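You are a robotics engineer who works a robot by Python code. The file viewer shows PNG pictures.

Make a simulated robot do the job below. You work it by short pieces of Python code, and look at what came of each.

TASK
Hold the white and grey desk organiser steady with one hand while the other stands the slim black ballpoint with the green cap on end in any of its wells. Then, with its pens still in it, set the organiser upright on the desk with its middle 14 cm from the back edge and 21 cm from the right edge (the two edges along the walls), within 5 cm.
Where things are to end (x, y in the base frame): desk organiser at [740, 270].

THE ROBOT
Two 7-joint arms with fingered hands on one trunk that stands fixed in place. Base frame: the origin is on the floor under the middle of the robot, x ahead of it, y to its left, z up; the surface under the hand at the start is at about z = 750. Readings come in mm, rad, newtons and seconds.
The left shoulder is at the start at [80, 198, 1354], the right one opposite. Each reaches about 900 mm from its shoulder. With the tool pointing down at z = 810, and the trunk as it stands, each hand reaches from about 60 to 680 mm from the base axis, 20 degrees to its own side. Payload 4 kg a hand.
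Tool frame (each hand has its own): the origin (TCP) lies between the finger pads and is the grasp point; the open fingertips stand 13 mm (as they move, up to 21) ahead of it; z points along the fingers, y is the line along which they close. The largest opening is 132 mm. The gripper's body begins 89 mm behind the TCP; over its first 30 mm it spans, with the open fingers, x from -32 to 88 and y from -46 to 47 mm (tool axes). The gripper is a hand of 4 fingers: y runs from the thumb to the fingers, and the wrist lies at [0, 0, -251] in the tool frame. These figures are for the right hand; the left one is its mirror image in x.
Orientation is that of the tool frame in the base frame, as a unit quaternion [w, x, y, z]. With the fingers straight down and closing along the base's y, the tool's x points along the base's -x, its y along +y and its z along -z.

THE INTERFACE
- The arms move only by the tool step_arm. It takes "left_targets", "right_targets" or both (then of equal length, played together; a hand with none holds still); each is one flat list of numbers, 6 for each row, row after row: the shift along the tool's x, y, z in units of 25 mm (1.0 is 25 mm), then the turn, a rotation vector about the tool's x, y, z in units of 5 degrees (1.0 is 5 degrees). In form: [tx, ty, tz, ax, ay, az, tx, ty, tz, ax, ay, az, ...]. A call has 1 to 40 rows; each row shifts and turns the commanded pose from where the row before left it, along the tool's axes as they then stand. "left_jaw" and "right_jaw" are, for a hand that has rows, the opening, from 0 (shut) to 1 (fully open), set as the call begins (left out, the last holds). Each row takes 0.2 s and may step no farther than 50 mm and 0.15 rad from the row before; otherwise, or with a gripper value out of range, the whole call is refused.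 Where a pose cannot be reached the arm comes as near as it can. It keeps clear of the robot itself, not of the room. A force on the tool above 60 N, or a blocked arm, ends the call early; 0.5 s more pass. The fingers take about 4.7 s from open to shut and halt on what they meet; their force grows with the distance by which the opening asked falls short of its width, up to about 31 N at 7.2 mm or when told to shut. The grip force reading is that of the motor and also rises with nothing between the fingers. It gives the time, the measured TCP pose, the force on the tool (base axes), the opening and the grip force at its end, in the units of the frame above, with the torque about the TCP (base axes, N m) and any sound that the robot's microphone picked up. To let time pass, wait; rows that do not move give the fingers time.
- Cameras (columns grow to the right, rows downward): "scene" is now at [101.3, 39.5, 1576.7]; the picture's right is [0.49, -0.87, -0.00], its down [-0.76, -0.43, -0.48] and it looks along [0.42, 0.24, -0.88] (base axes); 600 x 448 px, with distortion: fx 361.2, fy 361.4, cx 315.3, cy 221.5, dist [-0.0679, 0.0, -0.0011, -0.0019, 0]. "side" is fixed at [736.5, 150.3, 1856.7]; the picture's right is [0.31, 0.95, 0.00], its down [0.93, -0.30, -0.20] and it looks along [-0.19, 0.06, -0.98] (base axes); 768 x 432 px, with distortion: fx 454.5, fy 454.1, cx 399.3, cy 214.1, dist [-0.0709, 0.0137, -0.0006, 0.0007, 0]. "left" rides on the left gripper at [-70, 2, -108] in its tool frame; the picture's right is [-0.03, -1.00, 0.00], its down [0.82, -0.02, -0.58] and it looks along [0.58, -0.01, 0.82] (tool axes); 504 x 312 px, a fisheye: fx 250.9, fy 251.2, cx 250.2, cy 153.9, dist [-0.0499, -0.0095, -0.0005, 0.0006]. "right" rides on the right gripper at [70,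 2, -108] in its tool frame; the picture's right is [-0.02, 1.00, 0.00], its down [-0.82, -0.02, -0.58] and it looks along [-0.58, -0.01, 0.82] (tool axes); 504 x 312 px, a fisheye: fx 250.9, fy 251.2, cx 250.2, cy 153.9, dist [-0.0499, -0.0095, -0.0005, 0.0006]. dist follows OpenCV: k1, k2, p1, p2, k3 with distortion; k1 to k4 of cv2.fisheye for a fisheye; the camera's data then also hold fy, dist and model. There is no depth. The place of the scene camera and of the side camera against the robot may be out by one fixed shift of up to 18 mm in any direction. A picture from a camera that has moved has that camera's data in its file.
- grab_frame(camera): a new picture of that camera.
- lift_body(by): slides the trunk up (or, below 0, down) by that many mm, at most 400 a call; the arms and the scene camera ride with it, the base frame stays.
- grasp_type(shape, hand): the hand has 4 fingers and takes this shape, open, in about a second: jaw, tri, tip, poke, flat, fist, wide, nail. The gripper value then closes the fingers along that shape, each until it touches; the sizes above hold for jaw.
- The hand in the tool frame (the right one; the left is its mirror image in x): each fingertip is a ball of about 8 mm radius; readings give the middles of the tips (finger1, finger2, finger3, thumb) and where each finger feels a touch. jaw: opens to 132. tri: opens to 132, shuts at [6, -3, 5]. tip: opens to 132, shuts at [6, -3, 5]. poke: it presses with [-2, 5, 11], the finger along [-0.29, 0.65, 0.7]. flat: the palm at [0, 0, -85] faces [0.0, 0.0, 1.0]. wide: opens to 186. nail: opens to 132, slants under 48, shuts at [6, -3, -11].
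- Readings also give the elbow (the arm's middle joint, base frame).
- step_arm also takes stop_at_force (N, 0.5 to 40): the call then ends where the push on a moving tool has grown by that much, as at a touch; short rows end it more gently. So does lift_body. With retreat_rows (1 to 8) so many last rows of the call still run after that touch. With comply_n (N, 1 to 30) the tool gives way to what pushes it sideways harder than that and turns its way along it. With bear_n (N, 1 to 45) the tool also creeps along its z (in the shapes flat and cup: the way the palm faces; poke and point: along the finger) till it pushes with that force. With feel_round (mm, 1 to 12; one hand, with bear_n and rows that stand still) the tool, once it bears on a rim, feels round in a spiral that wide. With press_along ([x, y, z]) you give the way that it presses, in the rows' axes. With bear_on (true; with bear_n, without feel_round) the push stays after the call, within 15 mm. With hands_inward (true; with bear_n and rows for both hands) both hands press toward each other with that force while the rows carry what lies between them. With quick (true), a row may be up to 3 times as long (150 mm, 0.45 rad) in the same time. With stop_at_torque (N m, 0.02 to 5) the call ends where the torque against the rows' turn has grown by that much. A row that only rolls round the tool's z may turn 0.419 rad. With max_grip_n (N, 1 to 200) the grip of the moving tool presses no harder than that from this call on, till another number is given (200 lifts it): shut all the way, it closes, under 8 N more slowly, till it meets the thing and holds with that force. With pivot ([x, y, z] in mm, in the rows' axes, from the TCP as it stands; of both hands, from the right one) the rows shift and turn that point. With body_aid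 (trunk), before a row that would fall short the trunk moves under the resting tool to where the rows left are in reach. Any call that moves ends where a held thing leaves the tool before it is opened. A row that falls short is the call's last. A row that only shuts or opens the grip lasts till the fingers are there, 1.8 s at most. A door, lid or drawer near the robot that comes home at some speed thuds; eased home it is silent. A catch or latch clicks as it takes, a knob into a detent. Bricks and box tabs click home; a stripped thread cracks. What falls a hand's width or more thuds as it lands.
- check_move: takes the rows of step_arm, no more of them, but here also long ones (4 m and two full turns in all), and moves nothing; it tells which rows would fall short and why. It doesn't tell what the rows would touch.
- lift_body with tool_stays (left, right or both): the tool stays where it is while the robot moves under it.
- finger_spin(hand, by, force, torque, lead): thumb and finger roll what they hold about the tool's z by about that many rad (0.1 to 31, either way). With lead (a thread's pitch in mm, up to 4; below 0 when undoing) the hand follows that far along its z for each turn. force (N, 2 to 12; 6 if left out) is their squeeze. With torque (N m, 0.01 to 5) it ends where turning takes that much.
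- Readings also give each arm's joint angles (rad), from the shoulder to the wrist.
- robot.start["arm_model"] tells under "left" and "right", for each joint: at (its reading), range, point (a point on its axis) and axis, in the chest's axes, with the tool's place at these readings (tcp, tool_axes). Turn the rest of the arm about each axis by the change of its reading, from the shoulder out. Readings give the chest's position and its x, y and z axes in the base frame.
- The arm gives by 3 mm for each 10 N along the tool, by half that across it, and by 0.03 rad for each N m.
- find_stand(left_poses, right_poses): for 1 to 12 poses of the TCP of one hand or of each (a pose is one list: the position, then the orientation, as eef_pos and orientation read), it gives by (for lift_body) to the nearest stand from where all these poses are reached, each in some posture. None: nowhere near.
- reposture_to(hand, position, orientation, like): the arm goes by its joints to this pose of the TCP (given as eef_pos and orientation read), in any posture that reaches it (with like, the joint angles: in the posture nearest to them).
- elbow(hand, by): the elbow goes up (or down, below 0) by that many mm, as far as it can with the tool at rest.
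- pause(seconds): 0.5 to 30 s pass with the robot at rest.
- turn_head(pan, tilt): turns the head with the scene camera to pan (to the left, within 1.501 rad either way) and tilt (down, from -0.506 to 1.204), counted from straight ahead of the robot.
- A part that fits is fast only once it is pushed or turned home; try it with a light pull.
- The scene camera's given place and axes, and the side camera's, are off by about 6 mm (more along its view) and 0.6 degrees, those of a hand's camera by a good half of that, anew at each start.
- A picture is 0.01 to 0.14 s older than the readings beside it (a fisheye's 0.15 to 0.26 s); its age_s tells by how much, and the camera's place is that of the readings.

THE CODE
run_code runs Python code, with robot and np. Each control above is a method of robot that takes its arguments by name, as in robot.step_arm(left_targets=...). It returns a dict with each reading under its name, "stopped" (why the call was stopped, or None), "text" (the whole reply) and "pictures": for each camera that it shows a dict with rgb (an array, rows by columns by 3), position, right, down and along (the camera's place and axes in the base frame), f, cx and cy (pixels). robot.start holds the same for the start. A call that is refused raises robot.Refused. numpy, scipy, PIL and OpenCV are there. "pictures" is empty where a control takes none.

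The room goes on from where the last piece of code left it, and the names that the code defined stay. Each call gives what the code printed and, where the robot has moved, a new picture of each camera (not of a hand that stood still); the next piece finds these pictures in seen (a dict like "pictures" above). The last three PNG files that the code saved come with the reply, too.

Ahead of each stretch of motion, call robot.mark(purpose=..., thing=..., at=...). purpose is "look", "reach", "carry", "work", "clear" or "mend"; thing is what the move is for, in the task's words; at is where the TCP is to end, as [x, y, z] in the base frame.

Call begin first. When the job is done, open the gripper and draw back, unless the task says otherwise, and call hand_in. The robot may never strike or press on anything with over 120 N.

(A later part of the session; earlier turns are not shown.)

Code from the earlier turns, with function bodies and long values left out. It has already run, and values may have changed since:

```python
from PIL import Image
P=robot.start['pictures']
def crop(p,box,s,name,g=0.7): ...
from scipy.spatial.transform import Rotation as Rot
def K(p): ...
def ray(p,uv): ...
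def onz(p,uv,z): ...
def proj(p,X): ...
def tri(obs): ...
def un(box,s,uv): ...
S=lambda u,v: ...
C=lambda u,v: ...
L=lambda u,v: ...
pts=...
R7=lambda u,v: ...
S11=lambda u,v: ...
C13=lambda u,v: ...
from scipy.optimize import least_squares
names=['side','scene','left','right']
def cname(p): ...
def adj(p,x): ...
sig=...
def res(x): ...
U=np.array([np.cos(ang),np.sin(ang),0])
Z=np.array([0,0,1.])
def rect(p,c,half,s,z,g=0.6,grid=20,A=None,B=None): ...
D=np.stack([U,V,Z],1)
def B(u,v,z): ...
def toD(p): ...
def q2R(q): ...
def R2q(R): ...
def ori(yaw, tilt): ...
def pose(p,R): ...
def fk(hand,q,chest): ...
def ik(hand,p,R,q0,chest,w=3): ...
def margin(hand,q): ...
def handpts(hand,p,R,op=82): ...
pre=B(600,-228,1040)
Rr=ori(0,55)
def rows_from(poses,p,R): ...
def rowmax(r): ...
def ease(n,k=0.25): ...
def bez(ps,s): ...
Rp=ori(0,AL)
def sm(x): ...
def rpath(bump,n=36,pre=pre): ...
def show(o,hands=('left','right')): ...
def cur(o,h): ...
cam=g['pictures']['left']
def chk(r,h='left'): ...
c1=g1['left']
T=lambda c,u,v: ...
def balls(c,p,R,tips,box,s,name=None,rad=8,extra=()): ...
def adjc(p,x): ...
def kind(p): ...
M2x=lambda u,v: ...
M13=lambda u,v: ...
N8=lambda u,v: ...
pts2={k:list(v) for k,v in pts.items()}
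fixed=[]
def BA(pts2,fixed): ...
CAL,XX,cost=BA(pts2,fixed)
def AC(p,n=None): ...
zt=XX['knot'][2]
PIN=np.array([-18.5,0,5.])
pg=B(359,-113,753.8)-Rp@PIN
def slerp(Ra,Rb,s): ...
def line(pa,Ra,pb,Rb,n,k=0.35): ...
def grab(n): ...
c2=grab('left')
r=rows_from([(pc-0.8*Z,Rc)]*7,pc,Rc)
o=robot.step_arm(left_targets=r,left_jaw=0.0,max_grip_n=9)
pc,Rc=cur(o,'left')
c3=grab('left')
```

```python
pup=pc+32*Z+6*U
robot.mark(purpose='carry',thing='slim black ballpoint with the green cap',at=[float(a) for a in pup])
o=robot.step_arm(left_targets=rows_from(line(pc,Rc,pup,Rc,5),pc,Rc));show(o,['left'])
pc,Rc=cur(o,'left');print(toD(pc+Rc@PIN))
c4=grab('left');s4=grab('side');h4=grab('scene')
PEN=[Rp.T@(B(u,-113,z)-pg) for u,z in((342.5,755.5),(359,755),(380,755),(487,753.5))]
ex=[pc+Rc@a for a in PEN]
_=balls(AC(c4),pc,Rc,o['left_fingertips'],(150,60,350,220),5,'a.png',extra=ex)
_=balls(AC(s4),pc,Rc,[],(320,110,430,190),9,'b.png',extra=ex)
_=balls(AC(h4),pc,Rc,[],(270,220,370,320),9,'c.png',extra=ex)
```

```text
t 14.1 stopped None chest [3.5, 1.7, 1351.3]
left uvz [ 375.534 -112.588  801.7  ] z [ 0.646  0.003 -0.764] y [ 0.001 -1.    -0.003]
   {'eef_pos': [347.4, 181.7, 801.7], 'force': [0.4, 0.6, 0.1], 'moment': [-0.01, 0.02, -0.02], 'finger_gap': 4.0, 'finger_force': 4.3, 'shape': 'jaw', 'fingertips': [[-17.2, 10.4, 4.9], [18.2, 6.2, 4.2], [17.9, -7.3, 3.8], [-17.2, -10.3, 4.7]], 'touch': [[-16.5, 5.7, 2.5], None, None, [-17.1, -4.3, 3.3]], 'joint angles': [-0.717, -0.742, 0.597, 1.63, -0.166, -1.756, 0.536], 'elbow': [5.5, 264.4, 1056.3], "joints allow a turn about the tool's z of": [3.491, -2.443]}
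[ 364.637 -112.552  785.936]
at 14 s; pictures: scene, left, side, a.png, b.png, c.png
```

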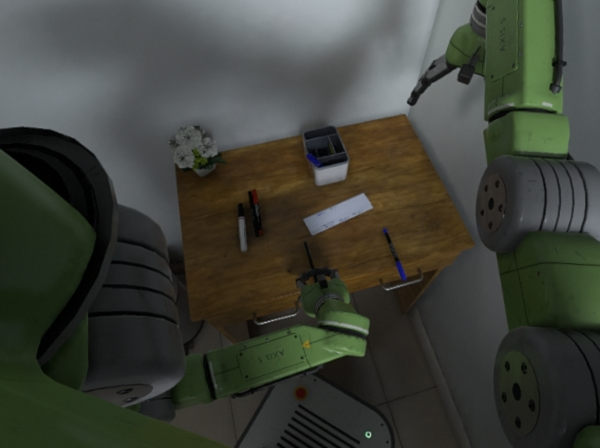

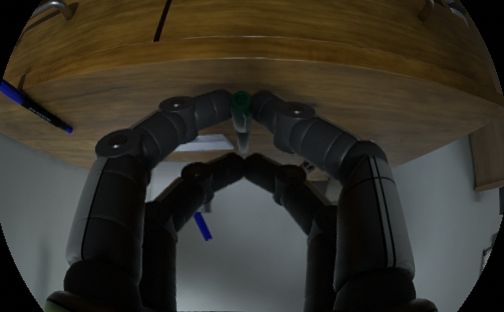

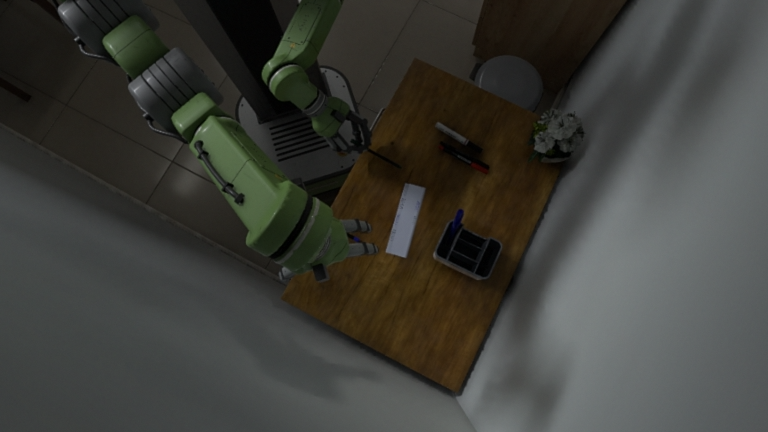

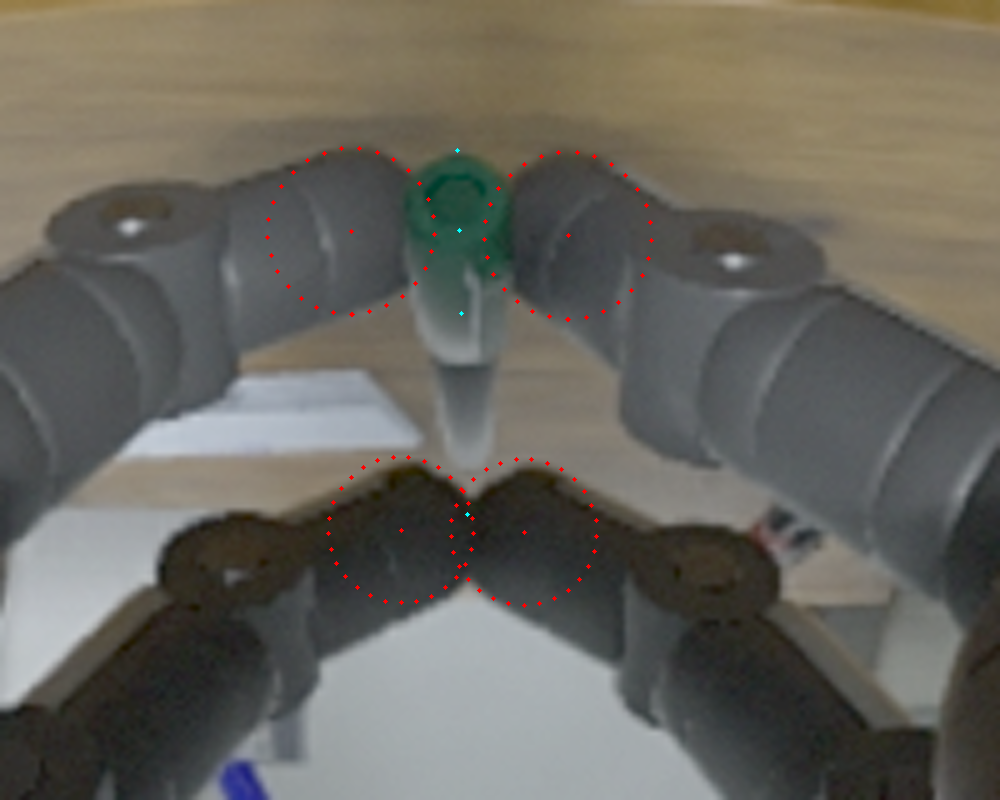

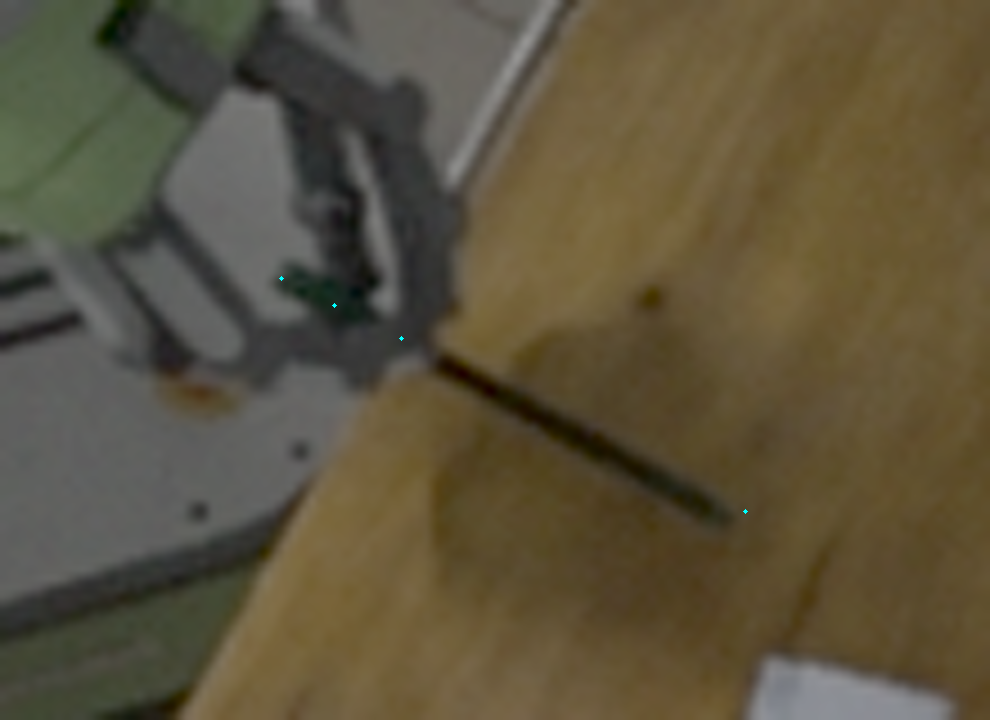

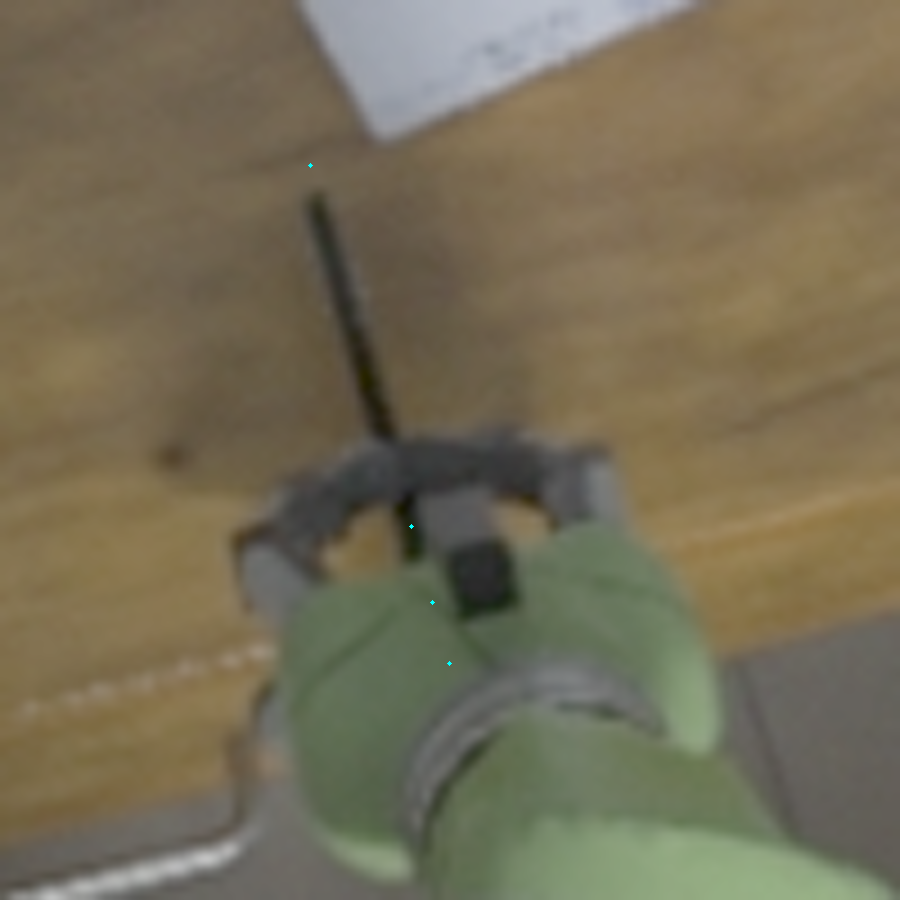

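```python
X,e=tri([(AC(s4),un((320,110),9,(728,519))),(AC(h4),un((270,220),9,(316,196))),(AC(c4),un((150,60),5,(468,448)))])
tipT=Rc.T@(X-pc);d=tipT-np.array([-17.2,0.5,3]);print(toD(X),e,tipT,np.linalg.norm(d),np.degrees(np.arctan2(d[0],d[2])))
PIN=np.array([-17.2,0.5,3.])
ch=np.array(o['chest position']);pr,Rr0=cur(o,'right');q0=np.array(o['right_joint angles'])
N=40
pin0=pc+Rc@PIN;pinW=B(760,-140,992);TW=-38
def lpath(n,m):
    ss=list(ease(m,0.25))+[1.]*(n-m);out=[]
    for s in ss:
        R=ori(115*s,40+(TW-40)*s);out.append((bez([pin0,B(500,-100,880),B(650,-50,985),pinW],s)-R@PIN,R))
    return out
def rpath(bump,n,k7=0.8):
    q1,e=ik('right',pre,Rr,np.array([-.7,.1,.9,.85,.35,-1.05,1.78]),ch)
    pa,Ra,_=fk('right',q0,ch);dp=pr-pa;dense=[]
    S_=np.linspace(0,1,201)
    for s in S_:
        q=q0+(q1-q0)*s
        q[:4]=q0[:4]+(q1[:4]-q0[:4])*(1-(1-s)**2)
        b=bump*np.sin(np.pi*s**0.8);q[4]+=b;q[6]-=k7*b
        p,R,ps=fk('right',q,ch);dense.append((p+dp*(1-s),Rot.from_matrix(R).as_matrix(),q,ps))
    w=np.r_[0,np.cumsum([np.hypot(np.linalg.norm(a[0]-b[0])/600,Rot.from_matrix(a[1].T@b[1]).magnitude()) for a,b in zip(dense,dense[1:])])];w/=w[-1]
    out=[];full=[]
    for s in ease(n,0.12):
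        x=np.interp(s,w,np.arange(201));i=min(int(x),199);f=x-i;a,b=dense[i],dense[i+1]
        out.append((a[0]+(b[0]-a[0])*f,slerp(a[1],b[1],f)));full.append(a)
    out[-1]=(pre,Rr);return out,full
W=pre-251*Rr[:,2]
sweep=[(W+251*ori(y,55)[:,2],ori(y,55)) for y in(10,20,30,0,-15)]
print('control',chk(rows_from([(pr+(pre-pr)*s,ori(135.7+224.3*s,0) ) for s in np.linspace(.1,1,10)]+[(pre,ori(0,25)),(pre,Rr)]+sweep,pr,Rr0),'right'))
for bump in (0.7,0.9,1.1):
    rp,full=rpath(bump,35)
    H=np.vstack([handpts('right',p,R)@D for p,R in rp])
    print(bump,rowmax(rows_from(rp,pr,Rr0)),H.min(0),H.max(0),chk(rows_from(rp+sweep,pr,Rr0),'right'))
rp,full=rpath(0.9,N);lp=lpath(N,28);q=np.array(o['left_joint angles'])
def segd(a,b,c,d):
    s=np.linspace(0,1,15)[:,None];A=a+(b-a)*s;Cc=c+(d-c)*s;return np.linalg.norm(A[:,None]-Cc[None],axis=2).min()
for i in range(1,N,2):
    p,R=lp[i];q,e=ik('left',p,R,q,ch);ps=fk('left',q,ch)[2];f=full[i]
    dm=min(segd(a,b,c,d) for a,b in((ps[3],ps[5]),(ps[5],p)) for c,d in((f[3][3],f[3][5]),(f[3][5],f[0])))
    print(i,'L',np.round(q,2),round(np.linalg.norm(ps[5]-ps[1])),'tip',np.round(toD(p+R@tipT)),'R',np.round(toD(f[0])),np.round(f[2][4:],2),'gap',round(dm))
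```

```text
[ 488.318 -112.869  774.432] [0.6, 0.4, 0.4] [68.509  0.438 93.65 ] 124.75318640146088 43.395275483803466
control right hand would fall short: row 7, 8, 9, 10, 13, 14, 15, 16 (row 7: the arm is stretched; short by 11.0 mm and 0.192 rad; another posture of the arm reaches the last pose; with body_aid the robot looks for a place from which the rows are in reach)
0.7 (35, np.float64(31.5), np.float64(0.146)) [ 408.489 -537.863 1009.607] [ 680.054  -88.853 1367.821] every row is in reach
0.9 (35, np.float64(32.6), np.float64(0.15)) [ 410.178 -506.106 1005.004] [ 680.486  -82.699 1361.299] every row is in reach
1.1 (35, np.float64(34.0), np.float64(0.155)) [ 411.    -473.122  998.094] [ 680.806  -76.92  1357.545] every row is in reach
1 L [-0.64 -0.74  0.61  1.64 -0.13 -1.75  0.49] 404 tip [ 496. -107.  776.] R [ 500. -392. 1132.] [1.9  2.82 0.71] gap 329
3 L [-0.48 -0.71  0.66  1.65 -0.02 -1.81  0.41] 394 tip [515. -92. 782.] R [ 506. -384. 1117.] [2.   2.7  0.62] gap 291
5 L [-0.27 -0.65  0.75  1.62  0.15 -1.94  0.36] 387 tip [540. -70. 791.] R [ 516. -382. 1094.] [2.12 2.51 0.52] gap 259
7 L [-0.06 -0.57  0.85  1.53  0.36 -2.11  0.4 ] 391 tip [563. -48. 802.] R [ 529. -388. 1075.] [2.2  2.29 0.45] gap 248
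9 L [ 0.11 -0.47  0.96  1.38  0.57 -2.27  0.5 ] 405 tip [583. -30. 812.] R [ 547. -399. 1063.] [2.25 2.06 0.4 ] gap 244
11 L [ 0.25 -0.35  1.06  1.2   0.76 -2.39  0.64] 426 tip [602. -19. 823.] R [ 567. -415. 1064.] [2.26 1.8  0.38] gap 246
13 L [ 0.37 -0.23  1.12  1.01  0.92 -2.44  0.77] 451 tip [619. -14. 833.] R [ 586. -430. 1080.] [2.23 1.55 0.39] gap 263
15 L [ 0.47 -0.1   1.13  0.85  1.05 -2.44  0.88] 475 tip [636. -17. 842.] R [ 602. -440. 1109.] [2.17 1.31 0.43] gap 286
17 L [ 0.55  0.02  1.1   0.75  1.13 -2.38  0.97] 496 tip [655. -28. 851.] R [ 615. -440. 1149.] [2.08 1.07 0.49] gap 300
19 L [ 0.61  0.11  1.05  0.69  1.17 -2.27  1.04] 512 tip [677. -46. 858.] R [ 626. -426. 1193.] [1.97 0.84 0.58] gap 308
21 L [ 0.64  0.16  1.    0.69  1.17 -2.11  1.09] 521 tip [703. -72. 863.] R [ 633. -398. 1233.] [1.84 0.62 0.67] gap 310
23 L [ 0.65  0.17  0.95  0.71  1.14 -1.94  1.12] 525 tip [728. -99. 867.] R [ 638. -357. 1263.] [1.69 0.41 0.78] gap 306
25 L [ 0.64  0.17  0.92  0.74  1.1  -1.79  1.14] 525 tip [ 748. -121.  868.] R [ 642. -306. 1278.] [1.52 0.19 0.91] gap 299
27 L [ 0.63  0.17  0.91  0.75  1.08 -1.74  1.15] 526 tip [ 755. -129.  868.] R [ 645. -254. 1272.] [ 1.34 -0.02  1.04] gap 277
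29 L [ 0.63  0.17  0.91  0.75  1.08 -1.74  1.15] 526 tip [ 755. -129.  868.] R [ 646. -207. 1244.] [ 1.15 -0.24  1.18] gap 225
31 L [ 0.63  0.17  0.91  0.75  1.08 -1.74  1.15] 526 tip [ 755. -129.  868.] R [ 644. -177. 1198.] [ 0.96 -0.45  1.33] gap 179
33 L [ 0.63  0.17  0.91  0.75  1.08 -1.74  1.15] 526 tip [ 755. -129.  868.] R [ 636. -170. 1141.] [ 0.75 -0.67  1.49] gap 153
35 L [ 0.63  0.17  0.91  0.75  1.08 -1.74  1.15] 526 tip [ 755. -129.  868.] R [ 623. -187. 1088.] [ 0.57 -0.87  1.63] gap 157
37 L [ 0.63  0.17  0.91  0.75  1.08 -1.74  1.15] 526 tip [ 755. -129.  868.] R [ 607. -215. 1052.] [ 0.41 -1.02  1.74] gap 179
39 L [ 0.63  0.17  0.91  0.75  1.08 -1.74  1.15] 526 tip [ 755. -129.  868.] R [ 603. -223. 1044.] [ 0.38 -1.06  1.77] gap 186
at 14 s; pictures: scene, side
```

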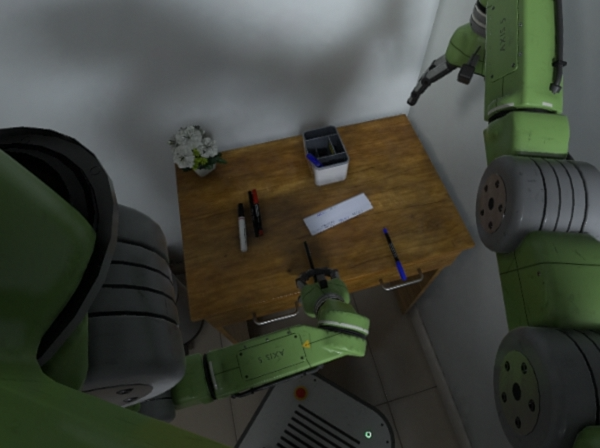

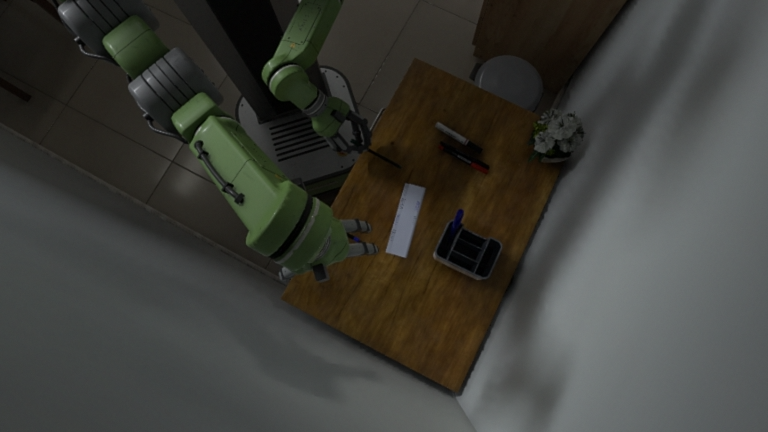

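```python
pinW=B(770,-125,992);TW=-34
def lpath(n,off=0):
    out=[]
    for s in ease(n,0.22):
        R=ori(115*s,40+(TW-40)*s**1.15);out.append((bez([pin0,B(490,-100,895),B(650,-40,985),pinW],s)-R@PIN-np.array([off,0,0])*min(1,5*s),R))
    return out
lp=lpath(24);q=np.array(o['left_joint angles'])
for p,R in lp[1::2]:
    q,e=ik('left',p,R,q,ch);ps=fk('left',q,ch)[2];print(np.round(q,2),round(np.linalg.norm(ps[5]-ps[1])),np.round(toD(p+R@tipT)))
r=rows_from(lp,pc,Rc);a=chk(r);b=chk(rows_from(lpath(24,30),pc,Rc));print(rowmax(r),a,b)
if a==b=='every row is in reach':
    robot.mark(purpose='carry',thing='slim black ballpoint with the green cap',at=[float(x) for x in lp[-1][0]])
    o=robot.step_arm(left_targets=r);show(o,['left'])
    pc,Rc=cur(o,'left');print(toD(pc+Rc@PIN))
    c5=grab('left');s5=grab('side');h5=grab('scene');r5=grab('right')
    ex=[pc+Rc@PIN,pc+Rc@PIN-125*Z]
    _=balls(AC(c5),pc,Rc,[],(100,0,400,240),4,'a.png',extra=ex)
    _=balls(AC(r5),pc,Rc,[],(304,0,504,200),5,'b.png',extra=ex)
    _=balls(AC(h5),pc,Rc,[],(220,40,380,200),6,'c.png',extra=ex)
```

```text
[-0.64 -0.73  0.62  1.64 -0.12 -1.77  0.5 ] 403 [ 499. -105.  780.]
[-0.44 -0.7   0.69  1.65  0.01 -1.88  0.44] 390 [524. -82. 795.]
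[-0.21 -0.62  0.8   1.6   0.2  -2.05  0.43] 384 [553. -54. 811.]
[-0.   -0.52  0.92  1.47  0.43 -2.23  0.51] 392 [578. -29. 825.]
[ 0.17 -0.4   1.04  1.28  0.65 -2.39  0.65] 413 [600. -11. 837.]
[ 0.32 -0.26  1.13  1.06  0.84 -2.47  0.8 ] 441 [621.  -2. 847.]
[ 0.44 -0.1   1.15  0.86  0.98 -2.47  0.93] 472 [641.  -2. 856.]
[ 0.54  0.06  1.1   0.73  1.07 -2.4   1.03] 499 [664. -13. 862.]
[ 0.6   0.17  1.03  0.67  1.12 -2.26  1.09] 519 [691. -34. 866.]
[ 0.64  0.23  0.95  0.66  1.11 -2.07  1.14] 531 [722. -65. 869.]
[ 0.64  0.25  0.9   0.69  1.08 -1.88  1.17] 536 [750. -94. 869.]
[ 0.64  0.25  0.88  0.7   1.05 -1.8   1.18] 537 [ 761. -107.  869.]
(24, np.float64(25.0), np.float64(0.122)) every row is in reach every row is in reach
t 19.8 stopped None chest [5.6, 2.2, 1348.0]
left uvz [ 761.848 -112.04   985.   ] z [ 0.236 -0.508 -0.829] y [ 0.906  0.424 -0.001]
   {'eef_pos': [623.5, 451.9, 985.0], 'force': [0.0, 0.1, 0.8], 'moment': [0.0, 0.01, 0.0], 'finger_gap': 3.7, 'finger_force': 4.3, 'shape': 'jaw', 'fingertips': [[-17.2, 10.4, 4.9], [17.9, 4.9, 5.3], [18.7, -7.2, 5.2], [-18.5, -8.9, 5.2]], 'touch': [[-16.7, 4.7, 2.2], None, None, [-16.7, -3.0, 2.5]], 'joint angles': [0.639, 0.232, 0.887, 0.742, 1.068, -1.831, 1.208], 'elbow': [244.5, 321.7, 1142.6], "joints allow a turn about the tool's z of": [4.363, -1.92]}
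[ 769.062 -126.254  992.144]
at 20 s; pictures: scene, left, side, a.png, b.png, c.png
```

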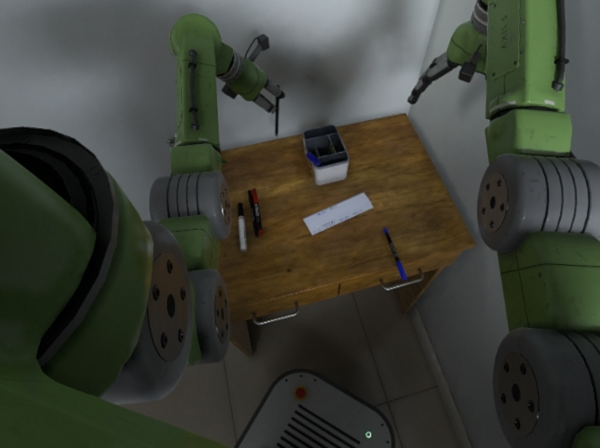

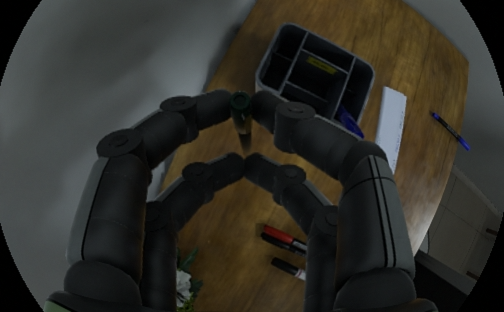

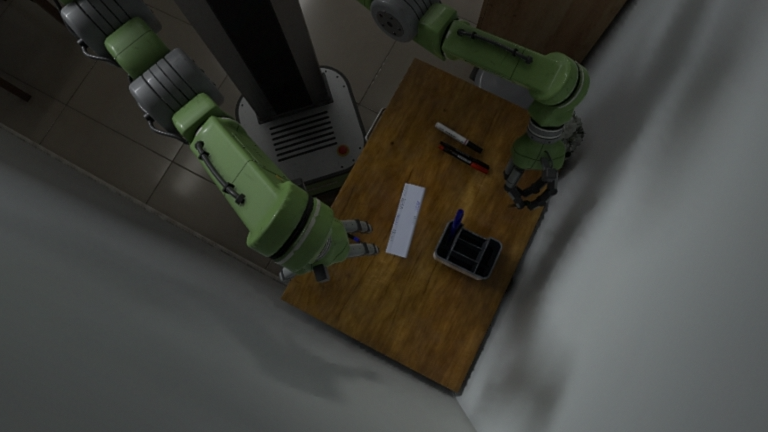

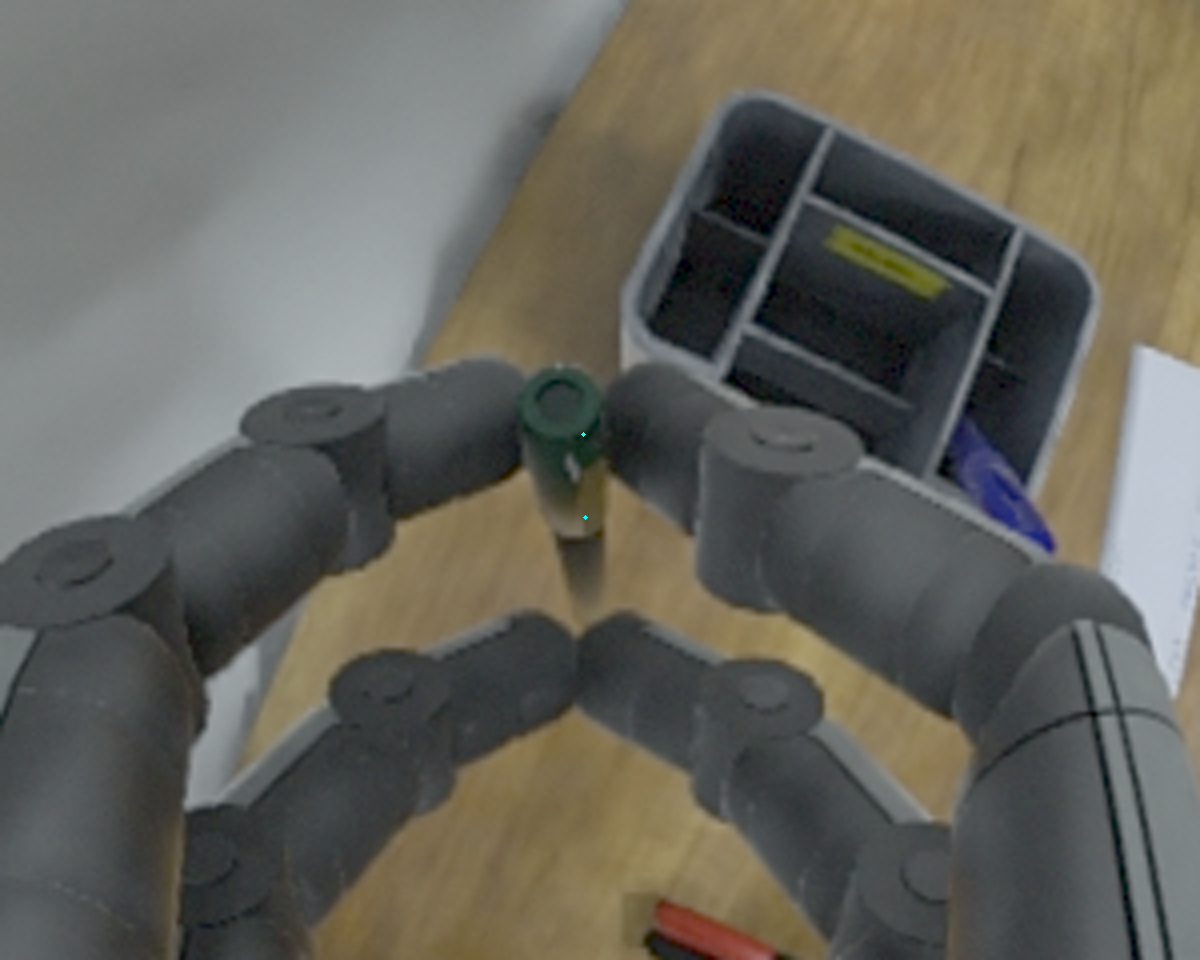

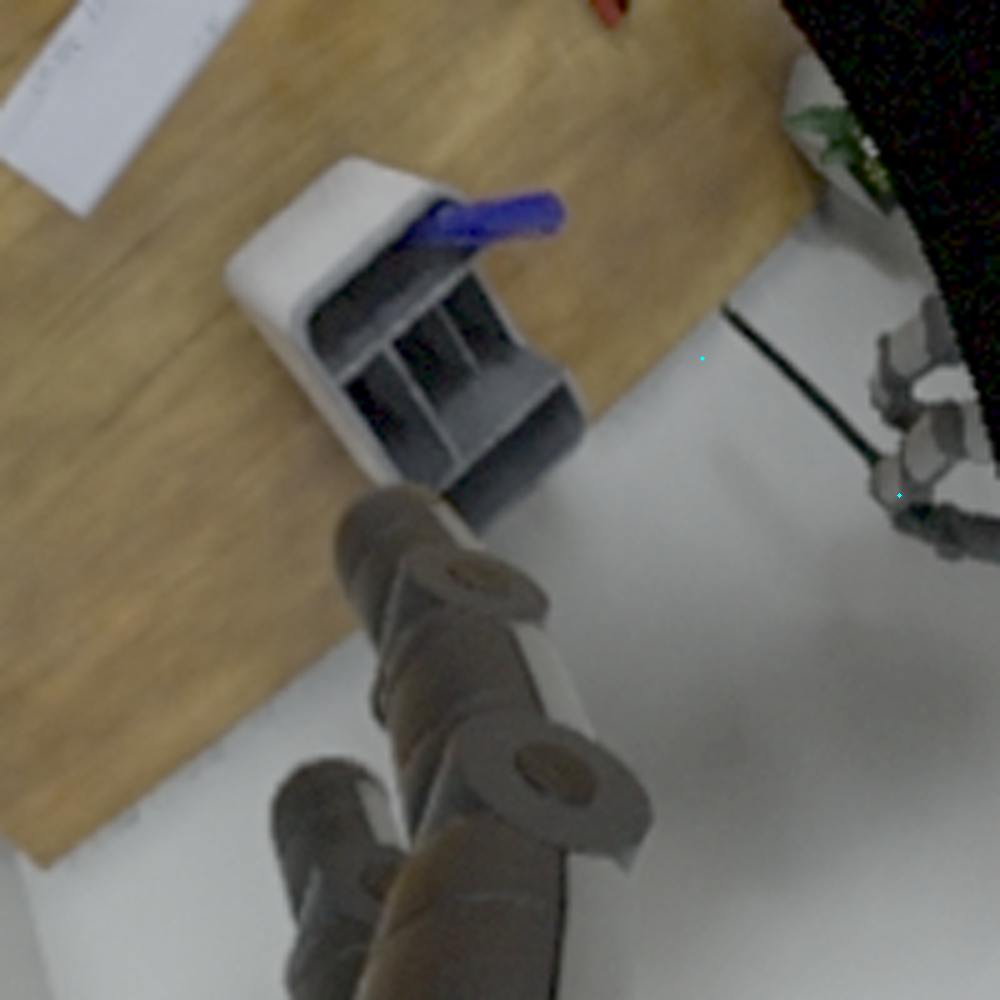

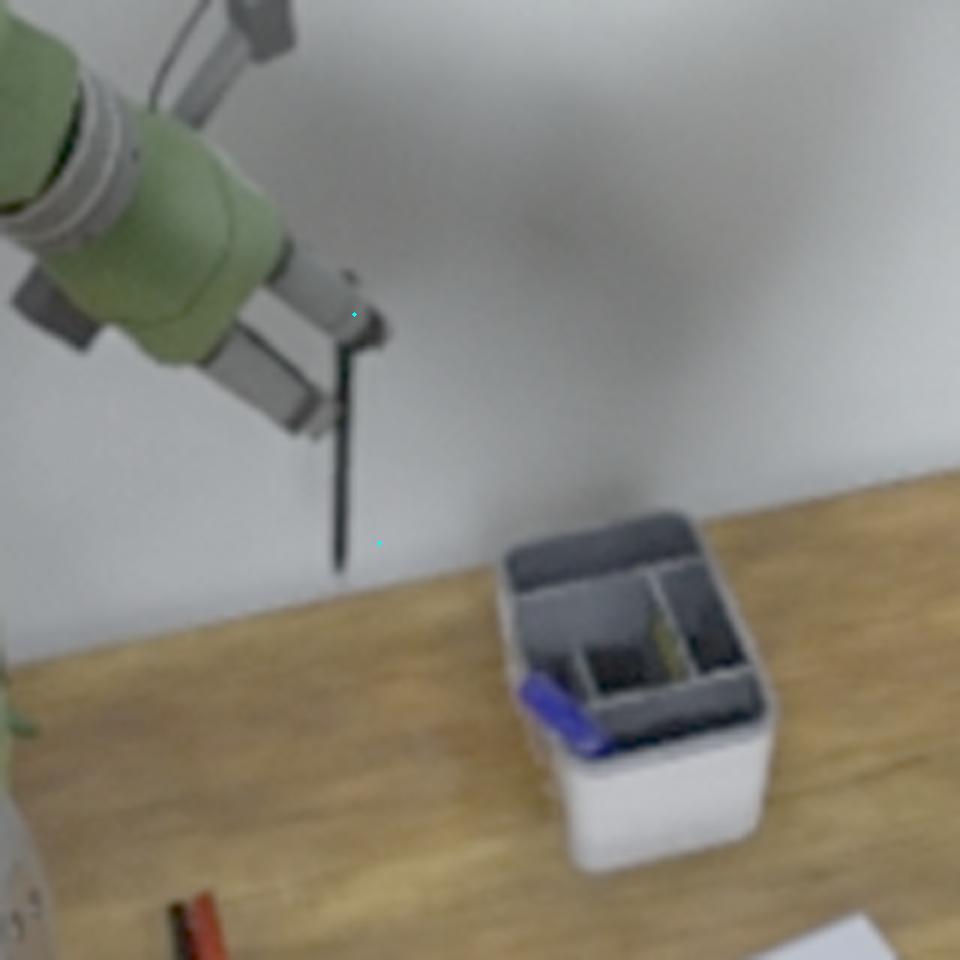

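```python
L5=lambda u,v:(c5,un((100,0),4,(u,v)));R5=lambda u,v:(r5,un((304,0),5,(u,v)));H5=lambda u,v:(h5,un((220,40),6,(u,v)))
pts2['d2R']+=[L5(832,128)];pts2['d2m']+=[L5(802,197)];pts2['d2L']+=[L5(717,372)];pts2['d1R']+=[L5(1023,228)];pts2['d1m']+=[L5(997,295)]
pts2['tip5']=[R5(725,311),H5(339,570),L5(588,612)]
CAL,XX,cost=BA(pts2,fixed);print(cost,CAL)
for k in('d1R','d1m','d1L','d2R','d2m','d2L','tip5','knot','bluetop','BR'): print(k,toD(XX[k]))
tipT=Rc.T@(XX['tip5']-pc);d=tipT-PIN;print(tipT,np.linalg.norm(d),np.degrees(np.arctan2(d[0],d[2])))
OC=B(722,-228,750)
Image.fromarray(np.hstack([rect(AC(c),OC,90,3.6,831.5,g=0.5) for c in(c5,r5,s5)])).save('a.png')
for z in(810,800,790): print(z,[toD(onz(AC(c5),un((100,0),4,uv),z)) for uv in((697,212),(768,243))])
ch=np.array(o['chest position']);pr,Rr0=cur(o,'right');q0=np.array(o['right_joint angles'])
def cloud(hand,p,R,op):
    s=1 if hand=='right' else -1;L_=[]
    for z in np.arange(-90,14,13): L_+=[[x,y*(max(op,60) if z>-60 else 65),z] for x in(-30,0,30) for y in(-1,-.5,0,.5,1)]
    for z in np.arange(-310,-89,20): L_+=[[62*np.cos(a),62*np.sin(a),z] for a in np.arange(0,6.28,.5)]
    L_+=[[s*92,y,z] for y in(-20,20) for z in(-95,-130)]+[[-s*75,y,z] for y in(-20,20) for z in(-140,-170)]
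    return np.array(L_)@R.T+p
from scipy.spatial.distance import cdist
LC=cloud('left',pc,Rc,60)
pre=B(590,-228,1045)
for bump in(0.9,1.0):
    rp,full=rpath(bump,38)
    H=np.vstack([cloud('right',p,R,84)@D for p,R in rp])
    print(bump,rowmax(rows_from(rp,pr,Rr0)),H.min(0),H.max(0),min(cdist(LC,cloud('right',p,R,84)).min() for p,R in rp))
    W=pre-251*Rr[:,2];sweep=[(W+251*ori(y,55)[:,2],ori(y,55)) for y in(20,-15)]
    print(chk(rows_from(rp+sweep,pr,Rr0),'right'))
```

```text
25.03948597313858 {'side': array([ 4.645, 12.718, -3.359,  0.003,  0.001,  0.001]), 'scene': array([-3.37 ,  0.456,  4.186,  0.009, -0.005, -0.005]), 'left': array([ 3.71 , -0.971,  5.382, -0.002,  0.001, -0.001]), 'right': array([-0.731,  0.01 , -0.207, -0.001, -0.   , -0.   ])}
d1R [ 689.233 -274.304  832.052]
d1m [ 689.385 -248.32   830.675]
d1L [ 688.35  -190.537  830.519]
d2R [ 757.721 -272.726  831.012]
d2m [ 756.484 -246.12   830.34 ]
d2L [ 755.101 -182.174  831.128]
tip5 [ 758.204 -106.025  868.469]
knot [435.008 -58.851 750.553]
bluetop [ 666.994 -169.963  875.393]
BR [ 858.102 -530.84   750.11 ]
[71.038 -0.606 92.64 ] 125.78793493879692 44.54844186313975
810 [array([ 783.399, -233.367,  810.   ]), array([ 758.961, -234.514,  810.   ])]
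800 [array([ 784.175, -237.512,  800.   ]), array([ 758.917, -238.698,  800.   ])]
790 [array([ 784.952, -241.657,  790.   ]), array([ 758.873, -242.881,  790.   ])]
0.9 (38, np.float64(30.7), np.float64(0.139)) [ 300.857 -501.761 1014.712] [ 661.138  -79.416 1444.069] 68.27422033224215
every row is in reach
1.0 (38, np.float64(31.3), np.float64(0.142)) [ 300.857 -484.112 1011.562] [ 661.307  -76.545 1444.21 ] 68.6280819819689
every row is in reach
at 20 s; pictures: scene, side, a.png
```

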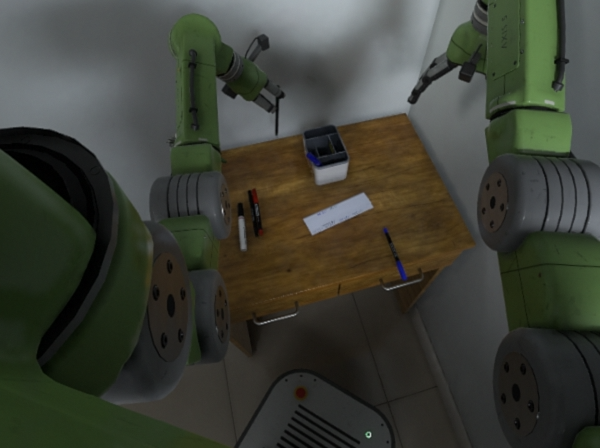

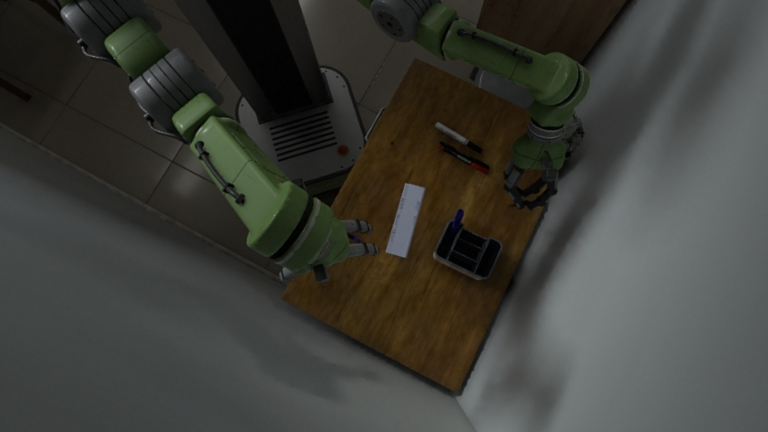

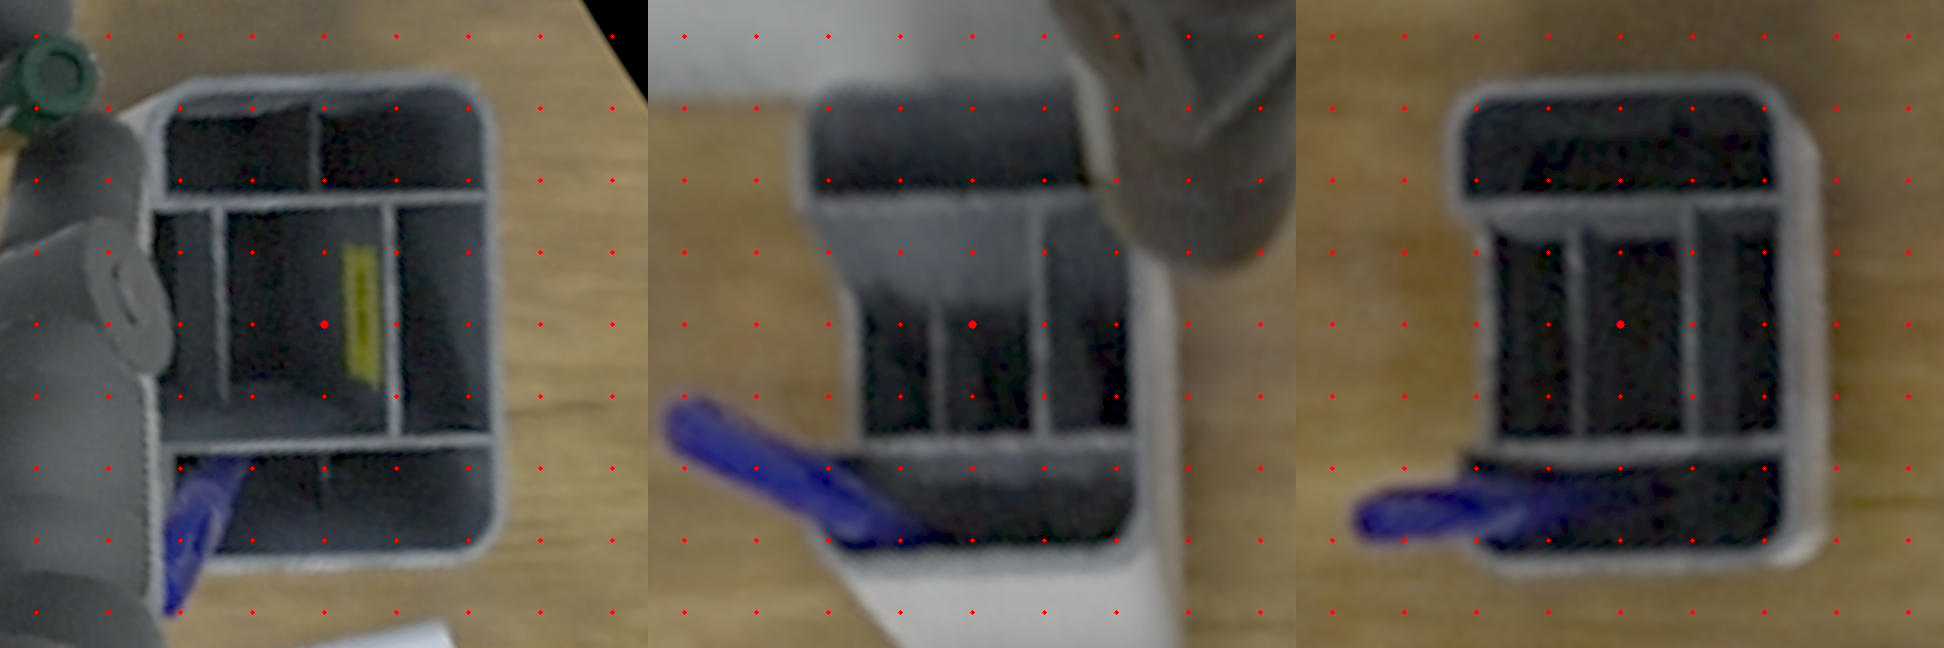

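```python
Rr=ori(1.3,55);pre=B(590,-231,1045)
rp,full=rpath(1.0,38);r=rows_from(rp,pr,Rr0);a=chk(r,'right');print(rowmax(r),a)
if a=='every row is in reach':
    robot.mark(purpose='reach',thing='white and grey desk organiser',at=[float(x) for x in B(682,-229,783)])
    o=robot.step_arm(right_targets=r);show(o)
```

```text
(38, np.float64(31.3), np.float64(0.142)) every row is in reach
t 28.6 stopped None chest [3.6, 2.4, 1346.8]
left uvz [ 761.707 -112.042  984.9  ] z [ 0.236 -0.508 -0.829] y [ 0.906  0.424 -0.001]
   {'eef_pos': [623.4, 451.8, 984.9], 'force': [0.4, -0.1, -0.3], 'moment': [0.01, -0.03, -0.01], 'finger_gap': 2.7, 'finger_force': 3.9, 'shape': 'jaw', 'fingertips': [[-17.2, 10.4, 4.9], [17.9, 4.9, 5.3], [18.7, -7.2, 5.2], [-19.0, -9.9, 4.9]], 'touch': [[-16.7, 4.8, 3.0], None, None, [-16.6, -4.3, 4.5]], 'joint angles': [0.637, 0.248, 0.845, 0.778, 1.073, -1.847, 1.223], 'elbow': [247.4, 321.8, 1139.1]}
right uvz [ 588.738 -228.008 1044.2  ] z [ 0.823  0.024 -0.567] y [ 0.028 -1.    -0.001]
   {'eef_pos': [580.6, 248.0, 1044.2], 'force': [-0.3, 0.0, 0.0], 'moment': [0.02, -0.03, 0.0], 'finger_gap': 132.0, 'finger_force': 0.0, 'shape': 'jaw', 'fingertips': [[18.3, 73.9, 5.1], [-17.9, 72.8, 4.8], [-18.3, -74.6, 4.4], [17.5, -74.5, 5.4]], 'joint angles': [-0.695, -0.105, 1.578, 0.178, 0.344, -0.805, 1.618], 'elbow': [199.7, -98.0, 1200.0], "joints allow a turn about the tool's z of": [1.396, -4.712]}
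at 29 s; pictures: scene, right, side
```

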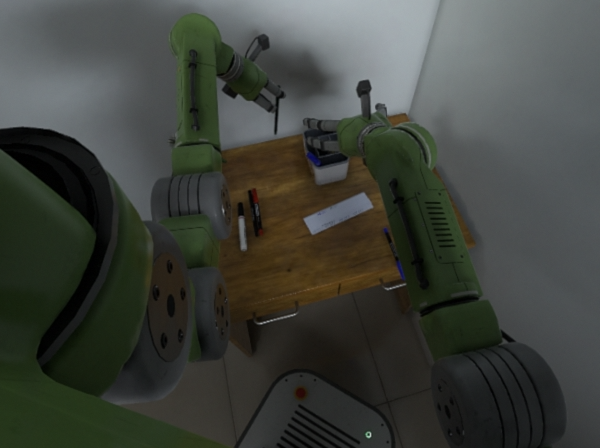

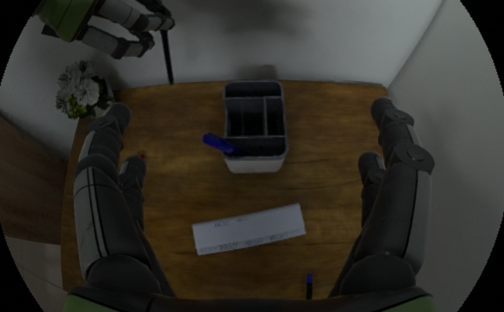

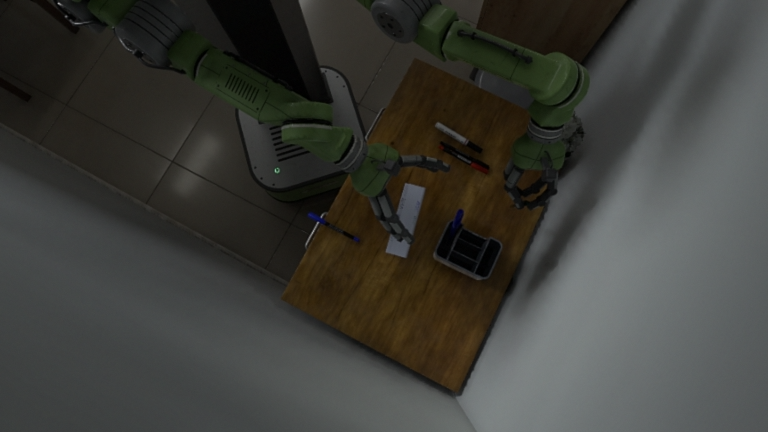

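```python
c6=grab('left');r6=grab('right');h6=grab('scene')
pc,Rc=cur(o,'left')
ims=[balls(AC(c),pc,Rc,[],(205,75,285,175),6) for c in(c4,c5,c6)]
Image.fromarray(np.hstack(ims)).save('a.png')
_=balls(AC(r6),pc,Rc,[],(120,0,320,190),5,'b.png',extra=[pc+Rc@PIN,pc+Rc@tipT]+[XX[k] for k in('d1R','d1m','d2R','d2m','d2L','bluetop')])
```

```text
at 29 s; pictures: a.png, b.png
```

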